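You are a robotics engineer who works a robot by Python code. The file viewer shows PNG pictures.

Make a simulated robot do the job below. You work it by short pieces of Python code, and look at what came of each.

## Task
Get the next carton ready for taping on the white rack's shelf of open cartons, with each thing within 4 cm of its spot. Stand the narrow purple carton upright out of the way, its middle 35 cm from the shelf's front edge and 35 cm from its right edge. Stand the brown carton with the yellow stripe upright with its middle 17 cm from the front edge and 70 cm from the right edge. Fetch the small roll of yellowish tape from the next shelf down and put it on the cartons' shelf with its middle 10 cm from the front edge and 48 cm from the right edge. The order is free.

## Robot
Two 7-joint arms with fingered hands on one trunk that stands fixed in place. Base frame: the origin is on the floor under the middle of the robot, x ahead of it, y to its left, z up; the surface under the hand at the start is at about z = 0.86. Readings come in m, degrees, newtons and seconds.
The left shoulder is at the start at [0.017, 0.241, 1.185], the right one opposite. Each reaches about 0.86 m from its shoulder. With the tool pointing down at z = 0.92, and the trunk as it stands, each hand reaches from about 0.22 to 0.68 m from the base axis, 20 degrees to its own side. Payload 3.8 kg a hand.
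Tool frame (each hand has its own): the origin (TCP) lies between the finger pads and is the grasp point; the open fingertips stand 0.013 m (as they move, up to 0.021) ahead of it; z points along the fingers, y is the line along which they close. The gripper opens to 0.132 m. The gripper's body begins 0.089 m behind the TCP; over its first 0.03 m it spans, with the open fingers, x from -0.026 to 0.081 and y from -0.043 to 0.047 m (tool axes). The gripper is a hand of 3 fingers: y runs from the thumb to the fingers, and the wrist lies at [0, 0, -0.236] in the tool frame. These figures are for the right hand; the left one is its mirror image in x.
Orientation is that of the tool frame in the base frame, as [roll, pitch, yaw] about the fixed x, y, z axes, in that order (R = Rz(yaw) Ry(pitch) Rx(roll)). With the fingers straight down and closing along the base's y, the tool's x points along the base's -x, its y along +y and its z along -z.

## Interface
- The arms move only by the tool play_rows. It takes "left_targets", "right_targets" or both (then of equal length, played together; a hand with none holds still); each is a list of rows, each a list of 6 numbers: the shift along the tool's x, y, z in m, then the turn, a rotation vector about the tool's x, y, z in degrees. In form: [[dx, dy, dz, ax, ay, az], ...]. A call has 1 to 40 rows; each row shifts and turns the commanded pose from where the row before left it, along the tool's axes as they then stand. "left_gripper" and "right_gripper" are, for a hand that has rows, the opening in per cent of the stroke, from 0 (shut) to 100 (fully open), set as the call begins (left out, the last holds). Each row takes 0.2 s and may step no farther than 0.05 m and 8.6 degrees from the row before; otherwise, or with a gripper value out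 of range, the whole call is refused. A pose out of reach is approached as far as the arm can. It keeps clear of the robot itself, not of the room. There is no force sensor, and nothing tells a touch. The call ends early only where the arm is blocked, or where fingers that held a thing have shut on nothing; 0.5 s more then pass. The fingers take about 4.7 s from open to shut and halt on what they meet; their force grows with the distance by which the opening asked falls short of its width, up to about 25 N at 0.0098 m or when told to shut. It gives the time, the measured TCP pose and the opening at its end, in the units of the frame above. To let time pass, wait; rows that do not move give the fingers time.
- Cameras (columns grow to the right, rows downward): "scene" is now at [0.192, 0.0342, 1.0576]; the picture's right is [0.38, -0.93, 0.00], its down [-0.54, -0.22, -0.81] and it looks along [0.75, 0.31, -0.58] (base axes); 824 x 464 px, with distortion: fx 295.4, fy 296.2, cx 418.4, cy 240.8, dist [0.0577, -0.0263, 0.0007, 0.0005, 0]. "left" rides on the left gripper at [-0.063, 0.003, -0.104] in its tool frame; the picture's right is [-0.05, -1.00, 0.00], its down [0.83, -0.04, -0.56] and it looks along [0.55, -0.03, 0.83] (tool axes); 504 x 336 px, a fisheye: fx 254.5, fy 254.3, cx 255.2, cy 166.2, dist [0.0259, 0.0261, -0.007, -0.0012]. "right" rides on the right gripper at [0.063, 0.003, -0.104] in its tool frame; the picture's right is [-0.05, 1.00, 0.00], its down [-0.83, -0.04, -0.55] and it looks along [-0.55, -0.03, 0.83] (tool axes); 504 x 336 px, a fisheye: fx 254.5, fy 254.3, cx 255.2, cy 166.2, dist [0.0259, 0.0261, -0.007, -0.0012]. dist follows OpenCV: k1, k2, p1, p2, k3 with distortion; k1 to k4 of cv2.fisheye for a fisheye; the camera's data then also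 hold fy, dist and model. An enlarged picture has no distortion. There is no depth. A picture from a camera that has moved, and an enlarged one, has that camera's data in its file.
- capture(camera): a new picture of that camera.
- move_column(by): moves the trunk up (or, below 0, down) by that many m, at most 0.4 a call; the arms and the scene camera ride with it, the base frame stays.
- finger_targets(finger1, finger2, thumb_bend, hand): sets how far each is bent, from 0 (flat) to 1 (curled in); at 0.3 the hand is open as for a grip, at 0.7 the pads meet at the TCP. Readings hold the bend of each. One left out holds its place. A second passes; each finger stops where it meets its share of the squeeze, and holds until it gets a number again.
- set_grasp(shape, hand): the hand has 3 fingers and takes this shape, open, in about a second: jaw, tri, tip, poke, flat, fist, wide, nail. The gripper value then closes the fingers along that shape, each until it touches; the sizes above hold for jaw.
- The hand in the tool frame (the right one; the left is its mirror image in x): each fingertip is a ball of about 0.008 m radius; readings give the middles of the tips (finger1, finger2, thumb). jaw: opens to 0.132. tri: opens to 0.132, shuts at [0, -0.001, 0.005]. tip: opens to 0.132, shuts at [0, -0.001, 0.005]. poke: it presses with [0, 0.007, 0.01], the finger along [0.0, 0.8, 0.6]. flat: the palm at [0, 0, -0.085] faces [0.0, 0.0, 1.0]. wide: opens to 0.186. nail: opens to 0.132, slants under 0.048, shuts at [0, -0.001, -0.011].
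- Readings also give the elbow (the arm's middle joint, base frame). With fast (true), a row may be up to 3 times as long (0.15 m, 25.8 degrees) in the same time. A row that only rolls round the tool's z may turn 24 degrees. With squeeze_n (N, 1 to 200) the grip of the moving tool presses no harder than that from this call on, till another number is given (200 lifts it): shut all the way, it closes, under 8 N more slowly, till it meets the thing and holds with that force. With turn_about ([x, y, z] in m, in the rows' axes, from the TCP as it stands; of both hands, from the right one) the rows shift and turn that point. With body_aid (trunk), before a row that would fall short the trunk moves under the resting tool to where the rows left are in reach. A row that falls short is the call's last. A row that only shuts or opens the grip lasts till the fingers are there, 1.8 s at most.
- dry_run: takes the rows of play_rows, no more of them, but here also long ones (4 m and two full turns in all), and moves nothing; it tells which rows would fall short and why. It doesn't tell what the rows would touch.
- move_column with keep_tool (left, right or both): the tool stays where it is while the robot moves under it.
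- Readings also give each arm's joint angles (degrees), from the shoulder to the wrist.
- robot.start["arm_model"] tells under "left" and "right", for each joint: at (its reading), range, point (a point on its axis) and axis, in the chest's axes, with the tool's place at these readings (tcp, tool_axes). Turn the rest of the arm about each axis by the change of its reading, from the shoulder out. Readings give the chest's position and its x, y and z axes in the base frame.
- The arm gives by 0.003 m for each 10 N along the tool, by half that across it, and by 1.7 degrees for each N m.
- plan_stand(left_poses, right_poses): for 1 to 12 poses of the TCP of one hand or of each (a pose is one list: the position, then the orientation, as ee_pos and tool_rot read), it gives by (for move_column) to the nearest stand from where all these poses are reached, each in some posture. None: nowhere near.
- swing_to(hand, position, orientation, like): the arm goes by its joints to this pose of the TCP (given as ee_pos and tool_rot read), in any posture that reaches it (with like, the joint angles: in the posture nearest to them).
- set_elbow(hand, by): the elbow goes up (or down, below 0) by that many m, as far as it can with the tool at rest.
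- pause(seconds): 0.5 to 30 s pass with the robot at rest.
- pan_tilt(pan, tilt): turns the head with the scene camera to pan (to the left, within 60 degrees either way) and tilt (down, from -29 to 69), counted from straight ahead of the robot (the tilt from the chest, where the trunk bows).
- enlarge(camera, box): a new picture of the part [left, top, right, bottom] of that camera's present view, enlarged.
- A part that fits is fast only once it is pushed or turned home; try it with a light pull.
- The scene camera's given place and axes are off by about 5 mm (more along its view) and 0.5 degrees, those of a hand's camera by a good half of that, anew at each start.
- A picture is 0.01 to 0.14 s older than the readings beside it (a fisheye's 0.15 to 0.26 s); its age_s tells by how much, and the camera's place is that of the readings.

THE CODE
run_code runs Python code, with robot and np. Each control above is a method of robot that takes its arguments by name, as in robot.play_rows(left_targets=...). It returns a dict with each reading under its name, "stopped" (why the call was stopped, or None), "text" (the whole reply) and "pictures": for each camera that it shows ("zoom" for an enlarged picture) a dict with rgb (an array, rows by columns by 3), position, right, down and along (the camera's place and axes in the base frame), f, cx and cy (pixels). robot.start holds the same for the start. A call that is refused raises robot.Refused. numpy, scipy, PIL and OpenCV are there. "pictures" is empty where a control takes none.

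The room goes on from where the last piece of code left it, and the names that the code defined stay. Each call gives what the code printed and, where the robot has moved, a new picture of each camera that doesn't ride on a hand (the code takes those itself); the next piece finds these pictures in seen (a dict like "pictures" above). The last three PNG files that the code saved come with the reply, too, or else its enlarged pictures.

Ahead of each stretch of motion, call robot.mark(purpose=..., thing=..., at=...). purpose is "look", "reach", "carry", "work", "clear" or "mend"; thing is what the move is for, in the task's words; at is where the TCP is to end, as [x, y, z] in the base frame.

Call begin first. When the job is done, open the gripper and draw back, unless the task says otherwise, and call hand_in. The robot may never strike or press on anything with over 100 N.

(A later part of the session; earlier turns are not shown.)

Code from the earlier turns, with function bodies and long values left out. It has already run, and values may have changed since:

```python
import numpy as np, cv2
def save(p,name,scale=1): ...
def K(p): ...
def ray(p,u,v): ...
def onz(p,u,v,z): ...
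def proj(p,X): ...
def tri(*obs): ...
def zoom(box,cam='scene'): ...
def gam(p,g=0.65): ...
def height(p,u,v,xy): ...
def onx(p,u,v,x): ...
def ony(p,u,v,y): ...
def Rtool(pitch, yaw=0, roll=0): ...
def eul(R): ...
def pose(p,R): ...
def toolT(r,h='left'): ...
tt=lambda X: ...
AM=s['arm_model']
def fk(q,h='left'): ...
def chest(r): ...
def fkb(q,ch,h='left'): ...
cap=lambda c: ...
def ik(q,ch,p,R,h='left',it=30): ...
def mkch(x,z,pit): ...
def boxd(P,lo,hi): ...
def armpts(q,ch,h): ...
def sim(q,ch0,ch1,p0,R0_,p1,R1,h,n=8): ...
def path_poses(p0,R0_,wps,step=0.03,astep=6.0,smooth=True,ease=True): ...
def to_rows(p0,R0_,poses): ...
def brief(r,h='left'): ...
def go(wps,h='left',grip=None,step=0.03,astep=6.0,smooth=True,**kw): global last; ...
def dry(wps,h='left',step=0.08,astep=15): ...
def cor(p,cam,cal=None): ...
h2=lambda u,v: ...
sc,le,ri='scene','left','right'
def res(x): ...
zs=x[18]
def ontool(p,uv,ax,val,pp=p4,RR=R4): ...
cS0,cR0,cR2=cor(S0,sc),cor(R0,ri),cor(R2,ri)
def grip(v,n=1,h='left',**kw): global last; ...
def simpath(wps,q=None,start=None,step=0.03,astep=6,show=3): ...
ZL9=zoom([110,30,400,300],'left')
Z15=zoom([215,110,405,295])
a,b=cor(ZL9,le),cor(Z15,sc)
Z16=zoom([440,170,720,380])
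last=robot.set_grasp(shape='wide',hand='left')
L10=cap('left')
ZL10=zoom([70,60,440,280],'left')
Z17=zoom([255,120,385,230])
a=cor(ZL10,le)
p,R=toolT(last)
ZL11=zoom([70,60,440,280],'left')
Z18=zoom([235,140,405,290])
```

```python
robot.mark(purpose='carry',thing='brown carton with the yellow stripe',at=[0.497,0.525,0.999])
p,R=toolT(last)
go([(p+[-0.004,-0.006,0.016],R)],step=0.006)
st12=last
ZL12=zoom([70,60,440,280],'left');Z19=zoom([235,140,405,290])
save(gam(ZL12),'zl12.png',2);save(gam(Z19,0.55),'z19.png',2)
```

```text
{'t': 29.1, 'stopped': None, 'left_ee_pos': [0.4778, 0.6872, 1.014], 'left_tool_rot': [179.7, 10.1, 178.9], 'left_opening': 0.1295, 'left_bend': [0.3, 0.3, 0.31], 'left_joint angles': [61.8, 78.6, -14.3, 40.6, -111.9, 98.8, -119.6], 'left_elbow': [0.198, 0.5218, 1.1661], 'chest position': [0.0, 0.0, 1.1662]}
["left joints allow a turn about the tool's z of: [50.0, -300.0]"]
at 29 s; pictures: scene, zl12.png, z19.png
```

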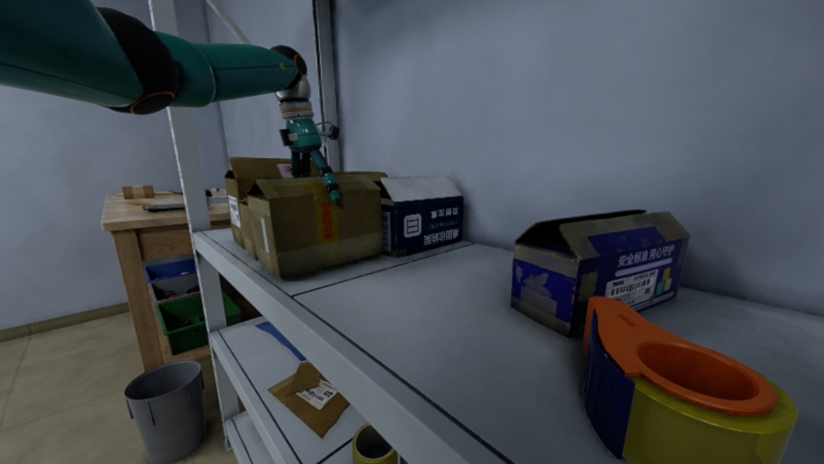

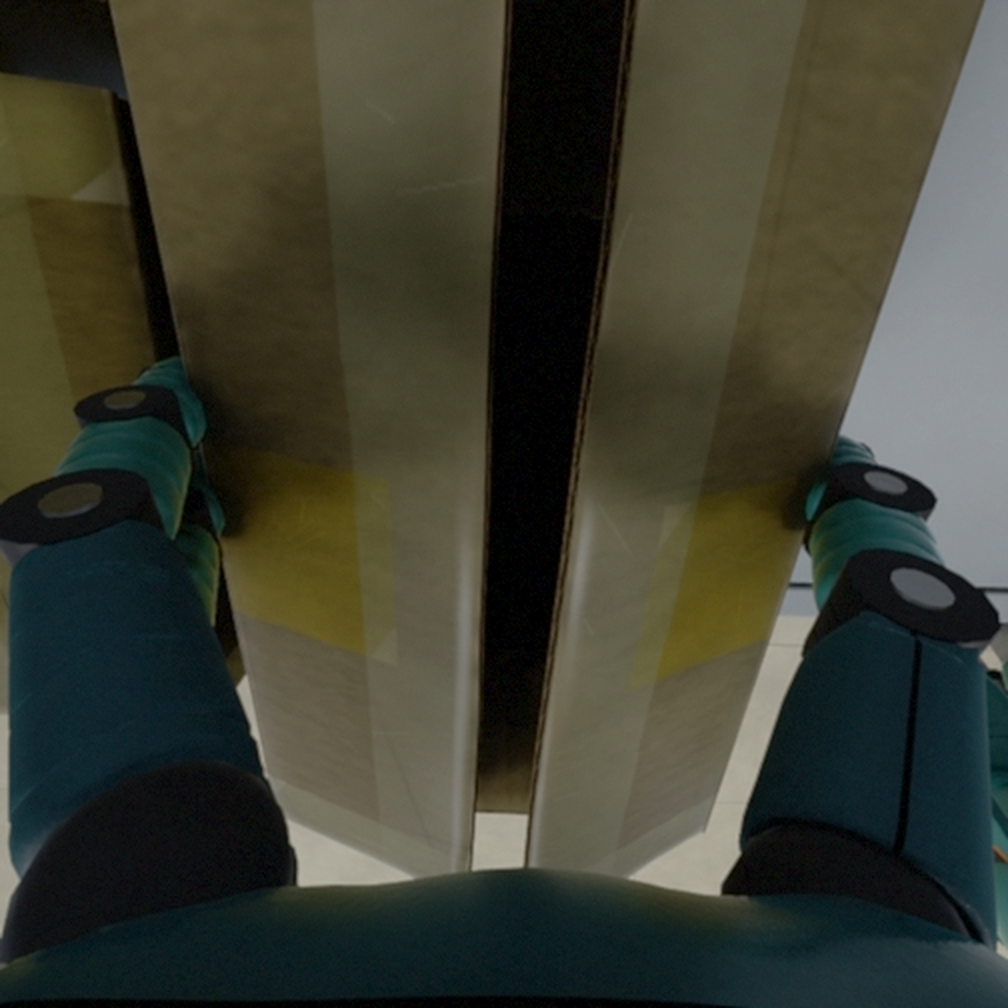

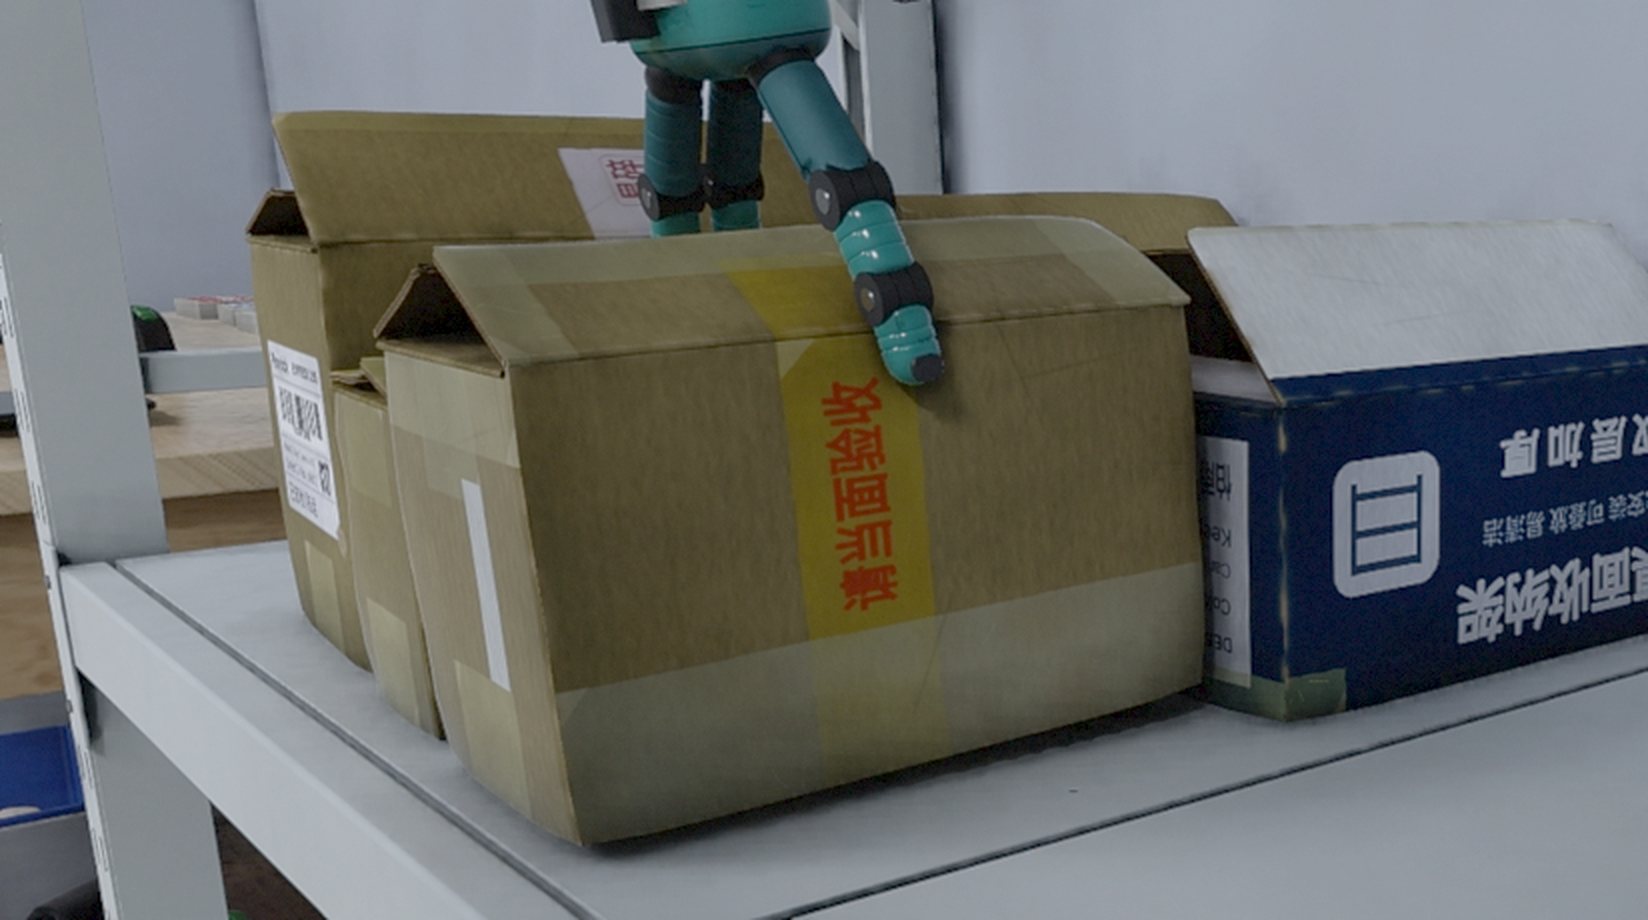

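```python
robot.mark(purpose='carry',thing='brown carton with the yellow stripe',at=[0.504,0.520,1.003])
go([([0.473,0.60,1.018],Rtool(10,-3)),([0.476,0.528,1.018],Rtool(10,-5)),([0.489,0.519,1.016],Rtool(9.7,-5)),([0.503,0.520,1.011],Rtool(9.5,-5))],step=0.014)
st13=last
ZL13=zoom([70,60,440,280],'left');Z20=zoom([255,150,455,330]);L13=cap('left')
save(gam(ZL13),'zl13.png',2);save(gam(Z20,0.55),'z20.png',2);save(gam(L13),'l13.png',2)
```

```text
{'t': 32.6, 'stopped': None, 'left_ee_pos': [0.5017, 0.5197, 1.0111], 'left_tool_rot': [-179.6, 9.7, 174.9], 'left_opening': 0.1296, 'left_bend': [0.3, 0.3, 0.31], 'left_joint angles': [51.9, 77.9, -14.1, 78.4, -101.6, 101.5, -88.3], 'left_elbow': [0.182, 0.5308, 1.1415], 'chest position': [0.0004, -0.0002, 1.1676]}
["left joints allow a turn about the tool's z of: [80.0, -260.0]"]
at 33 s; pictures: scene, zl13.png, z20.png, l13.png
```

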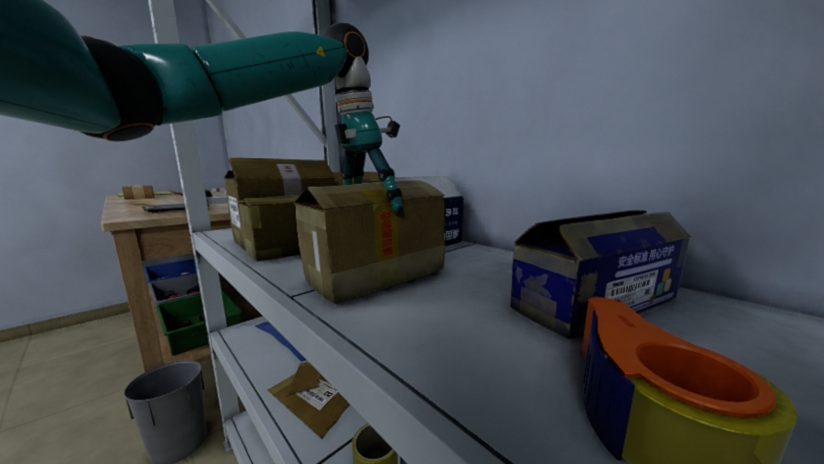

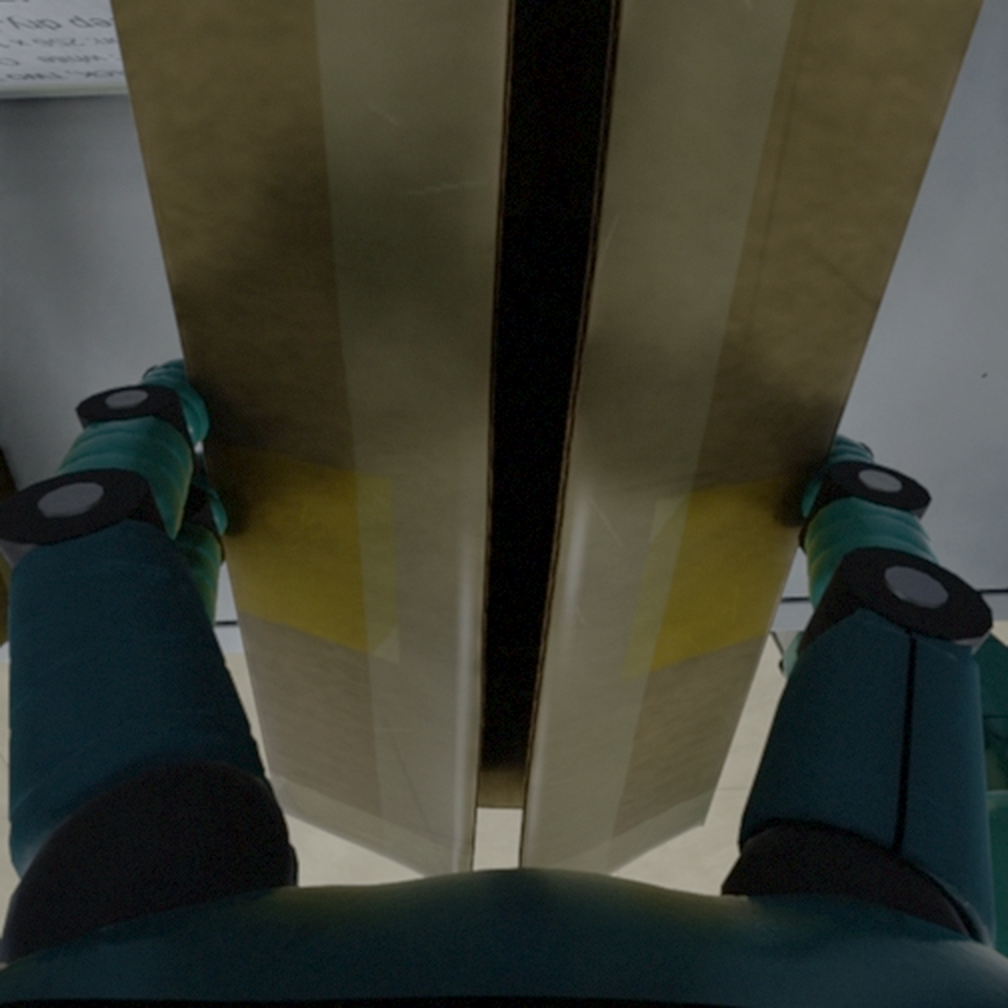

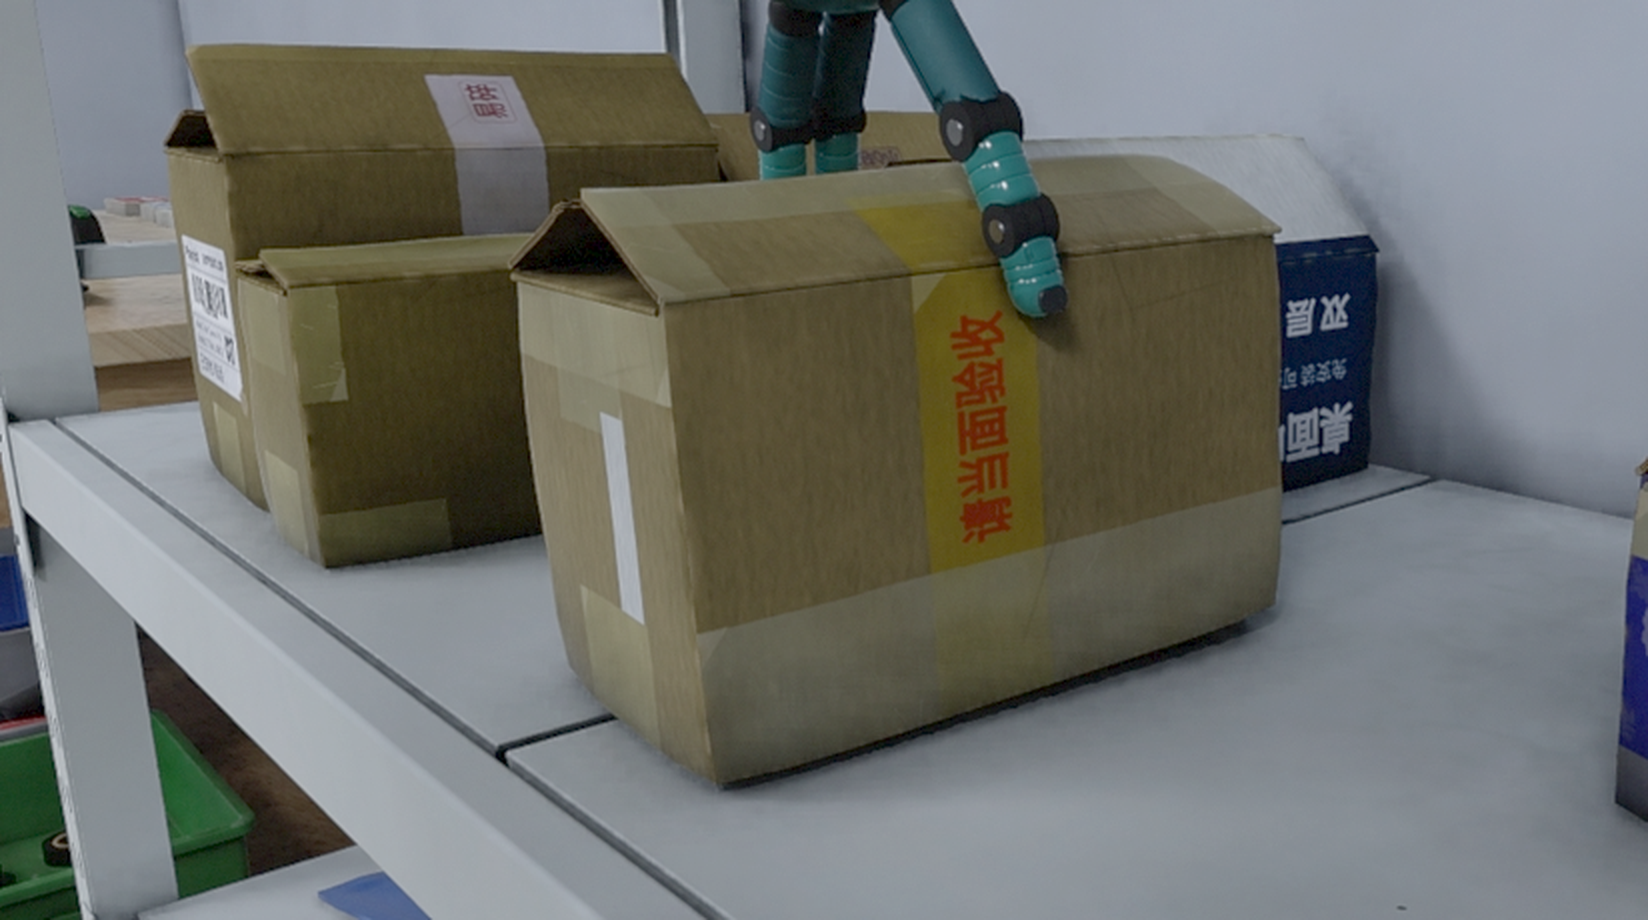

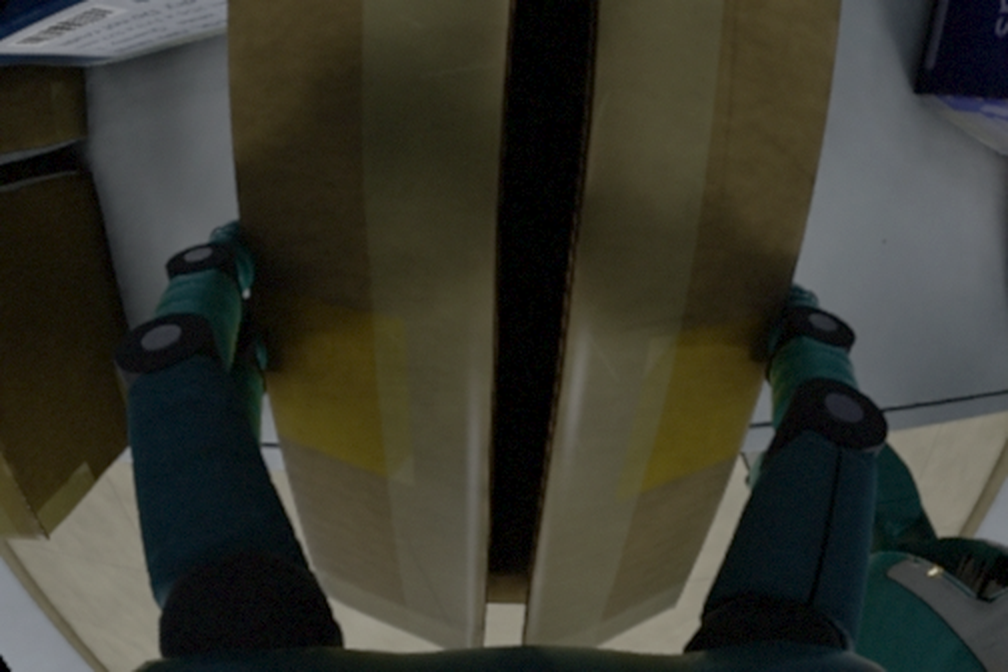

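```python
p,R=toolT(last)
go([([0.5025,0.5197,1.0035],R)],step=0.003)
robot.mark(purpose='clear',thing='brown carton with the yellow stripe',at=[0.5025,0.5197,1.0035])
grip(86)
Z21=zoom([255,150,455,330]);ZL14=zoom([70,60,440,280],'left');Z22=zoom([310,395,440,464])
save(gam(Z21,0.55),'z21.png',2);save(gam(ZL14),'zl14.png',2);save(gam(Z22,0.55),'z22.png',2)
```

```text
{'t': 33.7, 'stopped': None, 'left_ee_pos': [0.503, 0.5193, 1.005], 'left_tool_rot': [180.0, 9.2, 174.9], 'left_opening': 0.1296, 'left_bend': [0.3, 0.3, 0.31], 'left_joint angles': [51.7, 77.5, -14.7, 78.5, -102.2, 101.0, -88.2], 'left_elbow': [0.1829, 0.528, 1.1407], 'chest position': [0.0002, -0.0004, 1.1676]}
["left joints allow a turn about the tool's z of: [80.0, -260.0]"]
{'t': 35.1, 'stopped': None, 'left_ee_pos': [0.5023, 0.5195, 1.0034], 'left_tool_rot': [-179.9, 9.4, 175.0], 'left_opening': 0.1605, 'left_bend': [0.17, 0.17, 0.06], 'left_joint angles': [51.5, 77.5, -14.7, 78.4, -102.1, 100.9, -88.3], 'left_elbow': [0.1823, 0.5309, 1.1406], 'chest position': [0.0003, -0.0002, 1.1676]}
["left joints allow a turn about the tool's z of: [80.0, -260.0]"]
at 35 s; pictures: scene, z21.png, zl14.png, z22.png
```

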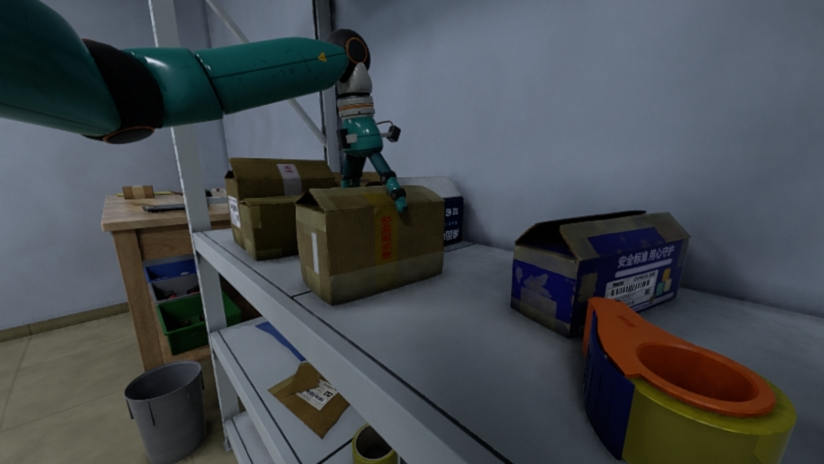

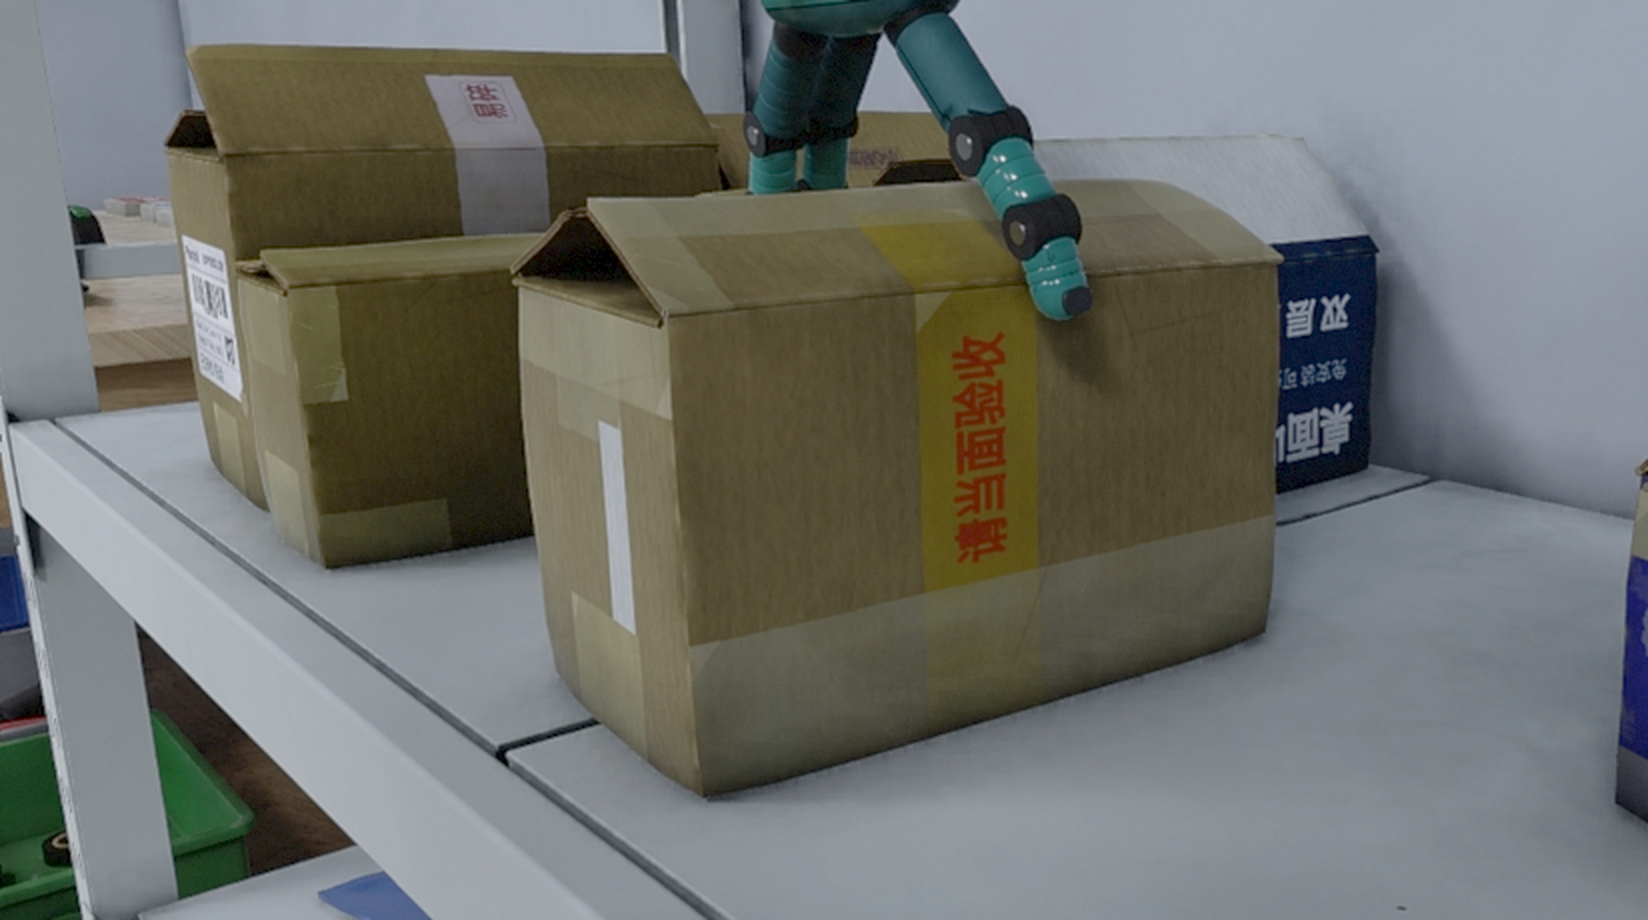

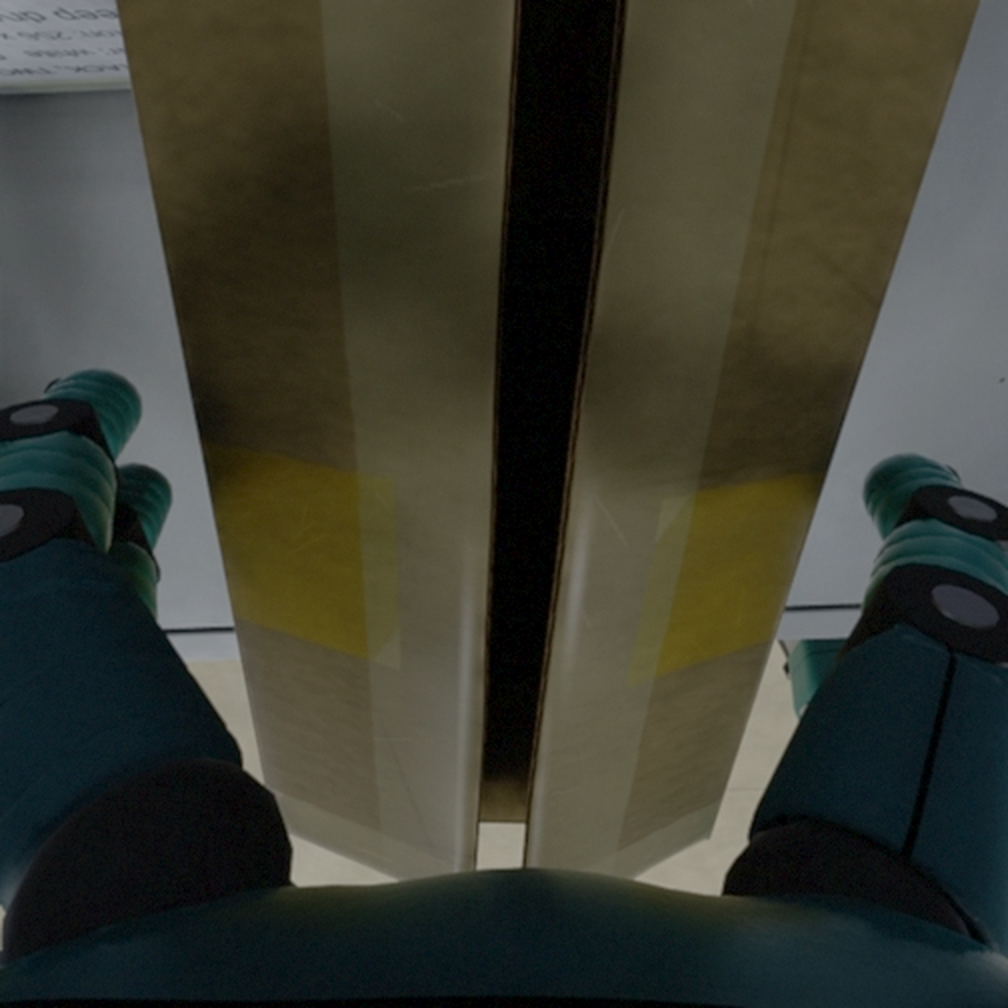

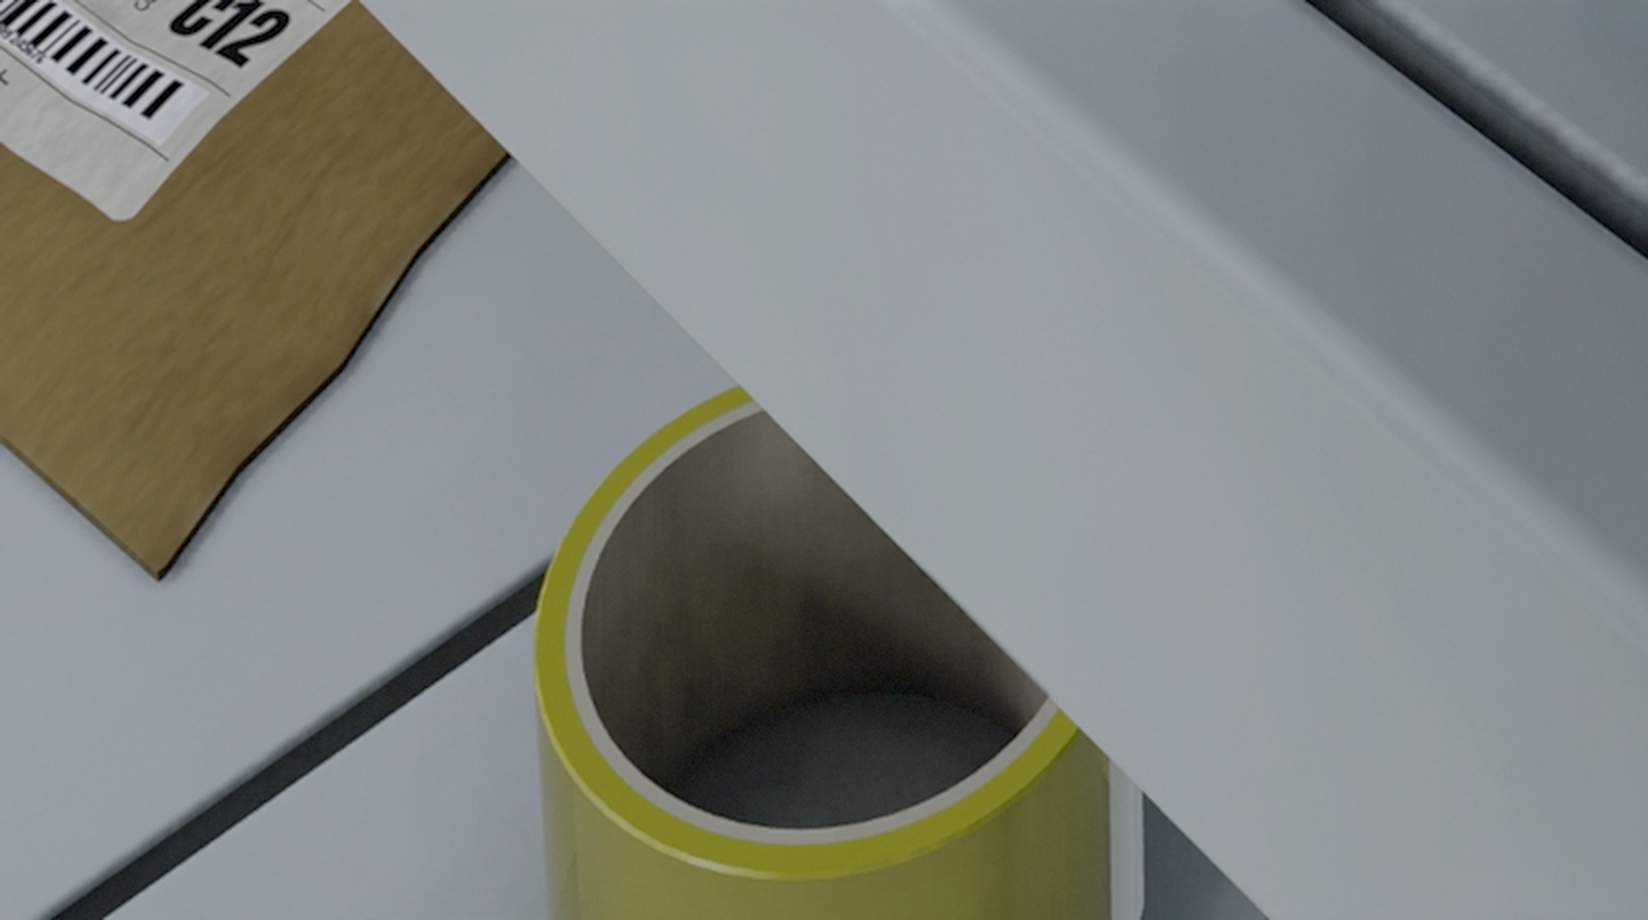

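```python
a=cor(Z21,sc)
FRt,BRt,FLt=[onz(a,*h2(*u),zs) for u in [(708,797),(1265,631),(562,683)]];print(FRt,BRt,FLt,(BRt+FLt)/2)
b=cor(ZL14,le);fr=onz(b,*h2(711,838),1.0095);r2=onz(b,*h2(975,5),1.0095);l1=onz(b,*h2(238,620),1.0095);l2=onz(b,*h2(116,5),1.0095)
u=(r2-fr)/np.linalg.norm(r2-fr);n=np.array([-u[1],u[0],0]);w=(l1-fr)@n;Cb=fr+u*0.12+n*w/2;print(fr,u,w,Cb,'from edges',Cb[0]-.3275,Cb[1]+.165)
zl=onx(cS0,*h2(411,748),0.3493);print('low seam',zl,ony(cS0,*h2(411,748),0.543));zl=0.5
c=cor(Z22,sc)
def circ(P):
    P=np.array(P)[:,:2];A=np.c_[2*P,np.ones(len(P))];x=np.linalg.lstsq(A,(P**2).sum(1),rcond=None)[0];return x[:2],np.sqrt(x[2]+x[:2]@x[:2])
outer=[(740,386),(640,445),(560,545),(535,650),(580,780),(680,856),(790,878),(950,843),(1075,733)]
inner=[(760,411),(650,487),(590,580),(600,710),(700,805),(810,828),(950,793),(1045,702)]
inb=[(680,765),(740,725),(800,700),(870,692),(950,703),(1015,732)]
for z in (0.49,0.5,0.51): print('bottom',z,circ([onz(c,*h2(*u),z) for u in inb]))
for z in (0.54,0.55,0.56,0.57): print(z,circ([onz(c,*h2(*u),z) for u in outer]),circ([onz(c,*h2(*u),z) for u in inner]))
print('card corner',onz(c,*h2(161,578),0.5),onz(cS0,*h2(424,688),0.5),'white',onz(c,*h2(1143,915),0.5),onz(cS0,*h2(600,683),0.5))
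print('beam lower',onx(c,*h2(700,345),0.327))
rng=np.random.default_rng(0);rg=np.array(AM['left']['range']);ch=chest(last)
for pit,yaw in [(45,0),(45,30),(35,15)]:
    sols=[]
    for k in range(25):
        q,e=ik(rng.uniform(rg[:,0],rg[:,1]),ch,np.array([0.43,0.475,0.53]),Rtool(pit,yaw),it=60)
        if e<1e-3: sols.append(q)
    print(pit,yaw)
    for q in sorted(sols,key=lambda q:q[0])[:12]: print('  ',q.round(0),fkb(q,ch)[2][3].round(2),fkb(q,ch)[2][5].round(2))
```

```text
[0.3804 0.4638 0.8615] [0.6145 0.4438 0.8615] [0.3885 0.5836 0.8615] [0.5015 0.5137 0.8615]
[0.3744 0.4615 1.0095] [ 0.9962 -0.0876  0.    ] 0.13565497276425542 [0.4998 0.5186 1.0095] from edges 0.1723310273353072 0.6836014564297217
low seam [0.3493 0.5441 0.5005] [0.349  0.543  0.5016]
bottom 0.49 (array([0.4543, 0.4659]), np.float64(0.041697657787396814))
bottom 0.5 (array([0.4495, 0.459 ]), np.float64(0.0409790014137099))
bottom 0.51 (array([0.4447, 0.4522]), np.float64(0.04026034504002617))
0.54 (array([0.462 , 0.4763]), np.float64(0.04633307421695297)) (array([0.4628, 0.4765]), np.float64(0.0393661560451062))
0.55 (array([0.4566, 0.4686]), np.float64(0.045459222899461194)) (array([0.4574, 0.4688]), np.float64(0.03862370223849389))
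0.56 (array([0.4512, 0.4609]), np.float64(0.044585371581976264)) (array([0.452 , 0.4611]), np.float64(0.037881248431880454))
0.57 (array([0.4458, 0.4532]), np.float64(0.04371152026447003)) (array([0.4465, 0.4534]), np.float64(0.03713879462526286))
card corner [0.4037 0.5909 0.5   ] [0.4028 0.5942 0.5   ] white [0.4843 0.4282 0.5   ] [0.4764 0.4239 0.5   ]
beam lower [0.327  0.3025 0.8024]
45 0
   [  13.   44.  -32.   57. -126.    0.  -89.] [0.06 0.45 0.92] [0.26 0.47 0.7 ]
   [ 13.  44. -33.  57. -17.  -0. 163.] [0.06 0.45 0.92] [0.26 0.47 0.7 ]
   [  13.   45.  -34.   57.  -58.   -1. -156.] [0.06 0.45 0.92] [0.26 0.47 0.7 ]
45 30
   [ 11.  31. -19.  65. -22. -30. 169.] [0.05 0.4  0.88] [0.29 0.39 0.7 ]
35 15
   [ 15.   8.  34.  65.  20. -38.  65.] [0.07 0.3  0.85] [0.3  0.44 0.72]
   [ 18.   4.  43.  65.  18. -40.  57.] [0.08 0.28 0.85] [0.3  0.44 0.72]
   [ 20.   2.  46.  66.  18. -41.  53.] [0.09 0.27 0.85] [0.3  0.44 0.72]
   [ 32.  -5.  73.  66.  12. -45.  32.] [0.14 0.23 0.86] [0.3  0.44 0.72]
   [ 33.  -5.  75.  66.  11. -45.  31.] [0.14 0.23 0.86] [0.3  0.44 0.72]
   [ 43.  57. -96.  66. 164.  24.  44.] [0.18 0.47 1.  ] [0.3  0.44 0.72]
at 35 s; pictures: none, as the robot has not moved
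```

```python
OBST={'top':([0.327,-0.2,0.793],[0.9,1.3,0.862]),'low':([0.327,-0.2,0.43],[0.9,1.3,0.501]),'brown':([0.372,0.44,0.86],[0.63,0.60,1.042]),'others':([0.365,0.775,0.86],[0.9,1.2,1.1])}
def clear(q,half=0.085,load=None,obst=None):
    ch=chest(last);p,R,pts=fkb(q,ch)
    S=[(x,0.055) for x in np.linspace(pts[1],pts[3],6)]+[(x,0.047) for x in np.vstack([np.linspace(pts[3],pts[4],4),np.linspace(pts[4],pts[5],8)])]
    T=[((0,0,z),0.042) for z in (-0.2,-0.17,-0.14,-0.11)]+[((-0.07,0,-0.118),0.022),((0.035,0,-0.12),0.022)]
    for sy in (1,-1):
        for sx in (0.012,-0.012): T+=[((sx,sy*half,0.005),0.009),((sx,sy*0.06,-0.05),0.013)]
    S+=[(p+R@np.array(t),r) for t,r in T+(load or [])]
    return {k:min(boxd(x,*b)-r for x,r in S) for k,b in (obst or OBST).items()}
def minclear(qs,**kw):
    cs=[clear(q,**kw) for q in qs];return {k:round(float(min(c[k] for c in cs)),3) for k in cs[0]}
for pit,yaw in [(45,0),(38,0),(40,-12),(40,15)]:
    d=np.array([np.cos(np.radians(yaw)),np.sin(np.radians(yaw)),0]);G=np.array([0.45,0.46,0.537])
    W=[([0.495,0.522,1.06],Rtool(9,-5)),([0.40,0.55,1.075],Rtool(8,-3)),([0.27,0.60,1.04],Rtool(8,0)),([0.22,0.60,0.90],Rtool(10,0)),([0.235,0.55,0.70],Rtool(18,yaw/2)),(G-0.11*d+[0,0,0.07],Rtool(pit-7,yaw)),(G,Rtool(pit,yaw))]
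    print(pit,yaw,dry(W,step=0.035,astep=6).split('\n')[0]);qs=simpath(W,step=0.035,show=4);print(minclear(qs[3:]))
```

```text
45 0 every row is in reach
0 [0.501 0.52  1.026] [  54.   78.  -15.   78. -101.  103.  -88.] 0.0 elb [0.19 0.53 1.15] wr [0.46 0.52 1.26]
4 [0.403 0.549 1.075] [ 24.  95.   9.  89. -85. 102. -86.] 0.0 elb [0.09 0.56 1.2 ] wr [0.37 0.55 1.31]
8 [0.275 0.6   1.043] [-13.  77.  56. 102. -95. 114. -92.] 0.0 elb [-0.01  0.56  1.12] wr [0.24 0.6  1.28]
12 [0.221 0.6   0.92 ] [ -21.   57.   54.  112. -107.  105. -100.] 0.0 elb [-0.08  0.52  1.04] wr [0.18 0.6  1.15]
16 [0.225 0.58  0.779] [ -21.   42.   39.  110. -122.   87. -107.] 0.0 elb [-0.11  0.47  0.97] wr [0.17 0.58 1.01]
20 [0.252 0.524 0.67 ] [ -18.   28.   28.  106. -133.   67. -113.] 0.0 elb [-0.11  0.4   0.91] wr [0.16 0.52 0.89]
24 [0.354 0.46  0.597] [  -7.   17.   20.   90. -138.   43. -121.] 0.0 elb [-0.06  0.35  0.87] wr [0.21 0.46 0.78]
28 [0.45  0.46  0.537] [  11.   20.   14.   59. -121.   25. -140.] 0.0 elb [0.05 0.36 0.86] wr [0.28 0.46 0.7 ]
{'top': 0.015, 'low': 0.015, 'brown': 0.015, 'others': 0.102}
38 0 every row is in reach
0 [0.501 0.52  1.026] [  54.   78.  -15.   78. -101.  103.  -88.] 0.0 elb [0.19 0.53 1.15] wr [0.46 0.52 1.26]
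4 [0.403 0.549 1.075] [ 24.  95.   9.  89. -85. 102. -86.] 0.0 elb [0.09 0.56 1.2 ] wr [0.37 0.55 1.31]
8 [0.275 0.6   1.043] [-13.  77.  56. 102. -95. 114. -92.] 0.0 elb [-0.01  0.56  1.12] wr [0.24 0.6  1.28]
12 [0.221 0.6   0.92 ] [ -21.   57.   54.  112. -107.  105. -100.] 0.0 elb [-0.08  0.52  1.04] wr [0.18 0.6  1.15]
16 [0.225 0.58  0.779] [ -21.   42.   39.  110. -122.   87. -107.] 0.0 elb [-0.11  0.47  0.97] wr [0.17 0.58 1.01]
20 [0.252 0.524 0.67 ] [ -17.   29.   27.  106. -134.   69. -111.] 0.0 elb [-0.11  0.41  0.92] wr [0.16 0.52 0.89]
24 [0.354 0.46  0.597] [  -5.   19.   18.   92. -144.   51. -113.] 0.0 elb [-0.04  0.36  0.87] wr [0.23 0.46 0.8 ]
28 [0.45  0.46  0.537] [  13.   20.   15.   61. -136.   33. -126.] 0.0 elb [0.06 0.36 0.86] wr [0.3  0.46 0.72]
{'top': 0.007, 'low': 0.016, 'brown': 0.015, 'others': 0.102}
40 -12 every row is in reach
0 [0.501 0.52  1.025] [  54.   78.  -15.   78. -101.  103.  -88.] 0.0 elb [0.19 0.53 1.15] wr [0.46 0.52 1.26]
4 [0.404 0.549 1.075] [ 25.  95.   9.  89. -86. 103. -86.] 0.0 elb [0.09 0.56 1.2 ] wr [0.37 0.55 1.31]
8 [0.277 0.599 1.045] [-13.  77.  56. 101. -95. 114. -92.] 0.0 elb [-0.01  0.56  1.12] wr [0.24 0.6  1.28]
12 [0.222 0.6   0.925] [ -21.   58.   54.  112. -106.  106.  -99.] 0.0 elb [-0.08  0.52  1.04] wr [0.18 0.6  1.16]
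16 [0.225 0.581 0.786] [ -21.   43.   40.  110. -120.   87. -110.] 0.0 elb [-0.11  0.47  0.98] wr [0.17 0.58 1.01]
20 [0.25  0.534 0.673] [ -17.   31.   28.  102. -128.   69. -121.] 0.0 elb [-0.11  0.42  0.92] wr [0.16 0.55 0.89]
24 [0.358 0.478 0.596] [  -3.   24.   20.   84. -128.   52. -134.] 0.0 elb [-0.03  0.39  0.88] wr [0.23 0.51 0.79]
28 [0.45  0.46  0.537] [  15.   23.   18.   54. -118.   38. -154.] 0.0 elb [0.07 0.37 0.87] wr [0.3  0.49 0.72]
{'top': 0.008, 'low': 0.015, 'brown': 0.015, 'others': 0.101}
40 15 left hand would fall short: row 26 (row 26: joint 5 at its end (1 is at the shoulder); short by 0.034 m and 2.0 degrees; another posture of the arm reaches the last pose; with body_aid the robot looks for a place from which the rows are in reach)
0 [0.501 0.52  1.026] [  54.   78.  -15.   78. -101.  103.  -88.] 0.0 elb [0.19 0.53 1.15] wr [0.46 0.52 1.26]
4 [0.4   0.55  1.075] [ 22.  96.  11.  90. -85. 102. -86.] 0.0 elb [0.09 0.56 1.2 ] wr [0.37 0.55 1.31]
8 [0.272 0.6   1.041] [-13.  76.  57. 102. -95. 115. -92.] 0.0 elb [-0.01  0.56  1.12] wr [0.24 0.6  1.28]
12 [0.22  0.6   0.911] [ -21.   56.   53.  112. -108.  104. -100.] 0.0 elb [-0.09  0.52  1.03] wr [0.18 0.6  1.14]
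16 [0.226 0.577 0.766] [ -20.   40.   38.  111. -125.   85. -102.] 0.0 elb [-0.11  0.46  0.96] wr [0.17 0.57 0.99]
20 [0.257 0.509 0.665] [ -17.   24.   25.  109. -143.   68.  -99.] 0.0 elb [-0.11  0.38  0.9 ] wr [0.17 0.49 0.88]
24 [0.355 0.432 0.598] [  -8.   18.   10.   97. -162.   47.  -83.] 0.027 elb [-0.06  0.35  0.87] wr [0.22 0.41 0.79]
28 [0.45  0.46  0.537] [  14.    9.   26.   65. -159.   31. -109.] 0.0 elb [0.06 0.3  0.85] wr [0.3  0.42 0.72]
{'top': 0.007, 'low': 0.015, 'brown': 0.015, 'others': 0.102}
at 35 s; pictures: scene
```

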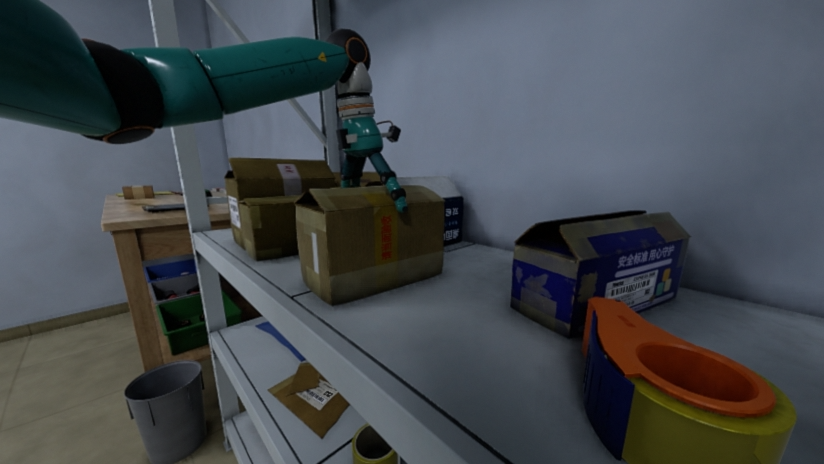

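```python
PIT=46
W1=[([0.497,0.522,1.065],Rtool(10,-5)),([0.40,0.55,1.085],Rtool(13,-3)),([0.27,0.60,1.04],Rtool(14,0)),([0.215,0.60,0.90],Rtool(16,0)),([0.215,0.56,0.68],Rtool(26,0)),([0.27,0.50,0.605],Rtool(38,0)),([0.365,0.462,0.585],Rtool(PIT,0))]
G=np.array([0.45,0.46,0.537])
W2=[(G+[-0.01,0,0.03],Rtool(PIT,0)),([0.34,0.47,0.585],Rtool(PIT,0)),([0.245,0.52,0.63],Rtool(40,0)),([0.215,0.56,0.75],Rtool(34,-5)),([0.23,0.55,0.90],Rtool(34,-15)),([0.29,0.43,0.95],Rtool(40,-35)),([0.39,0.32,0.94],Rtool(PIT,-40)),([0.432,0.313,0.90],Rtool(PIT,-40))]
print(dry(W1+[(G,Rtool(PIT))],step=0.035,astep=6).split('\n')[0]);qs=simpath(W1+[(G,Rtool(PIT))],step=0.035,show=4);print(minclear(qs[3:]))
print(dry(W1+[(G,Rtool(PIT))]+W2,step=0.05,astep=10).split('\n')[0]);qs2=simpath(W2,q=qs[-1],start=(G,Rtool(PIT)),step=0.035,show=3);print(minclear(qs2[2:-3],half=0.055,load=[((0,0,0.005),0.054)]))
```

```text
every row is in reach
0 [0.502 0.52  1.026] [  54.   78.  -14.   78. -101.  103.  -88.] 0.0 elb [0.18 0.53 1.15] wr [0.46 0.52 1.26]
4 [0.408 0.547 1.085] [ 19.  94.  18.  91. -87. 101. -85.] 0.0 elb [0.08 0.56 1.2 ] wr [0.36 0.55 1.32]
8 [0.28  0.599 1.047] [-12.  73.  59. 104. -96. 113. -93.] 0.0 elb [-0.02  0.56  1.1 ] wr [0.22 0.6  1.28]
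12 [0.218 0.6   0.928] [ -21.   52.   59.  115. -107.  105. -103.] 0.0 elb [-0.09  0.51  1.02] wr [0.15 0.6  1.16]
16 [0.215 0.588 0.786] [ -21.   35.   46.  111. -121.   85. -115.] 0.0 elb [-0.12  0.44  0.95] wr [0.13 0.59 1.01]
20 [0.22  0.549 0.659] [ -19.   20.   37.  101. -128.   64. -129.] 0.0 elb [-0.13  0.37  0.9 ] wr [0.11 0.55 0.87]
24 [0.317 0.475 0.594] [  -9.    9.   30.   90. -129.   45. -139.] 0.0 elb [-0.07  0.31  0.86] wr [0.16 0.47 0.77]
28 [0.438 0.46  0.546] [  11.   13.   28.   63. -126.   33. -148.] 0.0 elb [0.04 0.32 0.85] wr [0.27 0.46 0.71]
29 [0.45  0.46  0.537] [  13.   13.   28.   58. -124.   31. -151.] 0.0 elb [0.06 0.33 0.85] wr [0.28 0.46 0.7 ]
{'top': 0.05, 'low': 0.015, 'brown': 0.023, 'others': 0.101}
every row is in reach
0 [0.446 0.46  0.556] [  11.   13.   28.   66. -129.   34. -145.] 0.0 elb [0.04 0.32 0.85] wr [0.28 0.46 0.72]
3 [0.354 0.468 0.582] [  -4.   10.   29.   84. -125.   39. -144.] 0.0 elb [-0.05  0.31  0.85] wr [0.18 0.47 0.75]
6 [0.26  0.508 0.616] [ -17.   13.   33.   94. -121.   47. -142.] 0.0 elb [-0.12  0.33  0.88] wr [0.1  0.51 0.79]
9 [0.222 0.549 0.694] [ -24.   22.   38.  104. -116.   59. -135.] 0.0 elb [-0.15  0.37  0.92] wr [0.08 0.56 0.88]
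12 [0.217 0.559 0.802] [ -29.   32.   47.  115. -108.   72. -127.] 0.0 elb [-0.17  0.42  0.96] wr [0.09 0.58 1.  ]
15 [0.23 0.55 0.9 ] [ -30.   42.   56.  120.  -96.   81. -122.] 0.0 elb [-0.16  0.47  1.01] wr [0.1  0.58 1.1 ]
18 [0.269 0.469 0.944] [ -26.   47.   55.  127.  -89.   83. -121.] 0.0 elb [-0.13  0.49  1.01] wr [0.14 0.54 1.13]
21 [0.328 0.375 0.948] [ -15.   52.   40.  134.  -94.   78. -112.] 0.0 elb [-0.07  0.51  1.  ] wr [0.2  0.47 1.12]
24 [0.401 0.317 0.934] [   0.   54.   21.  130. -103.   71. -106.] 0.0 elb [0.01 0.51 0.98] wr [0.27 0.43 1.1 ]
26 [0.432 0.313 0.9  ] [   5.   52.   13.  123. -107.   68. -109.] 0.0 elb [0.03 0.5  0.97] wr [0.3  0.42 1.06]
{'top': 0.023, 'low': 0.019, 'brown': 0.013, 'others': 0.197}
at 35 s; pictures: scene
```

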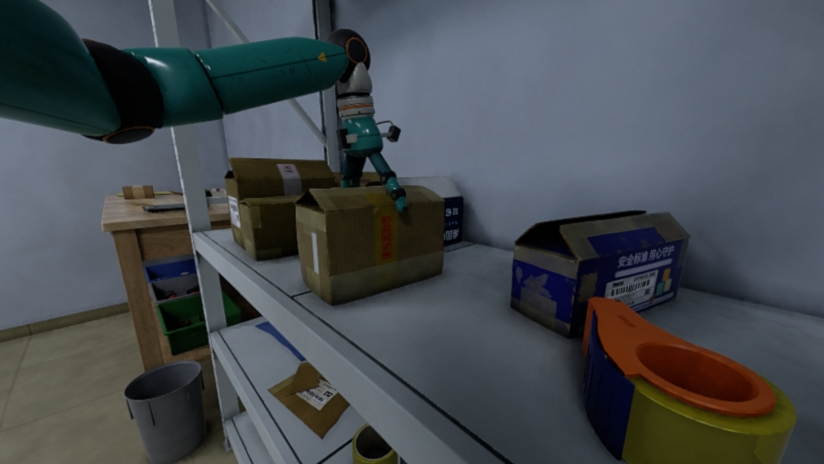

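```python
robot.mark(purpose='clear',thing='brown carton with the yellow stripe',at=[0.497,0.522,1.065])
go(W1[:1],step=0.025)
robot.mark(purpose='reach',thing='small roll of yellowish tape',at=[0.365,0.462,0.585])
go(W1[1:],grip=70,step=0.033)
st15=last
L15=cap('left');ZL15=zoom([150,0,360,170],'left')
save(gam(L15),'l15.png',2);save(gam(ZL15),'zl15.png',2)
```

```text
{'t': 36.4, 'stopped': None, 'left_ee_pos': [0.4975, 0.5222, 1.065], 'left_tool_rot': [180.0, 10.0, 174.8], 'left_opening': 0.1605, 'left_bend': [0.17, 0.17, 0.07], 'left_joint angles': [60.8, 83.4, -21.2, 76.9, -95.7, 103.4, -88.2], 'left_elbow': [0.1788, 0.5302, 1.182], 'chest position': [0.0006, -0.0001, 1.1674]}
["left joints allow a turn about the tool's z of: [80.0, -260.0]"]
{'t': 43.2, 'stopped': None, 'left_ee_pos': [0.3668, 0.4629, 0.5845], 'left_tool_rot': [-179.8, 45.8, -179.7], 'left_opening': 0.1307, 'left_bend': [0.3, 0.3, 0.31], 'left_joint angles': [46.4, 67.2, -114.4, 84.7, -51.6, -44.7, -110.4], 'left_elbow': [0.1702, 0.5091, 1.0427], 'chest position': [0.0009, 0.0, 1.1666]}
["left joints allow a turn about the tool's z of: [70.0, -360.0]"]
at 43 s; pictures: scene, l15.png, zl15.png
```

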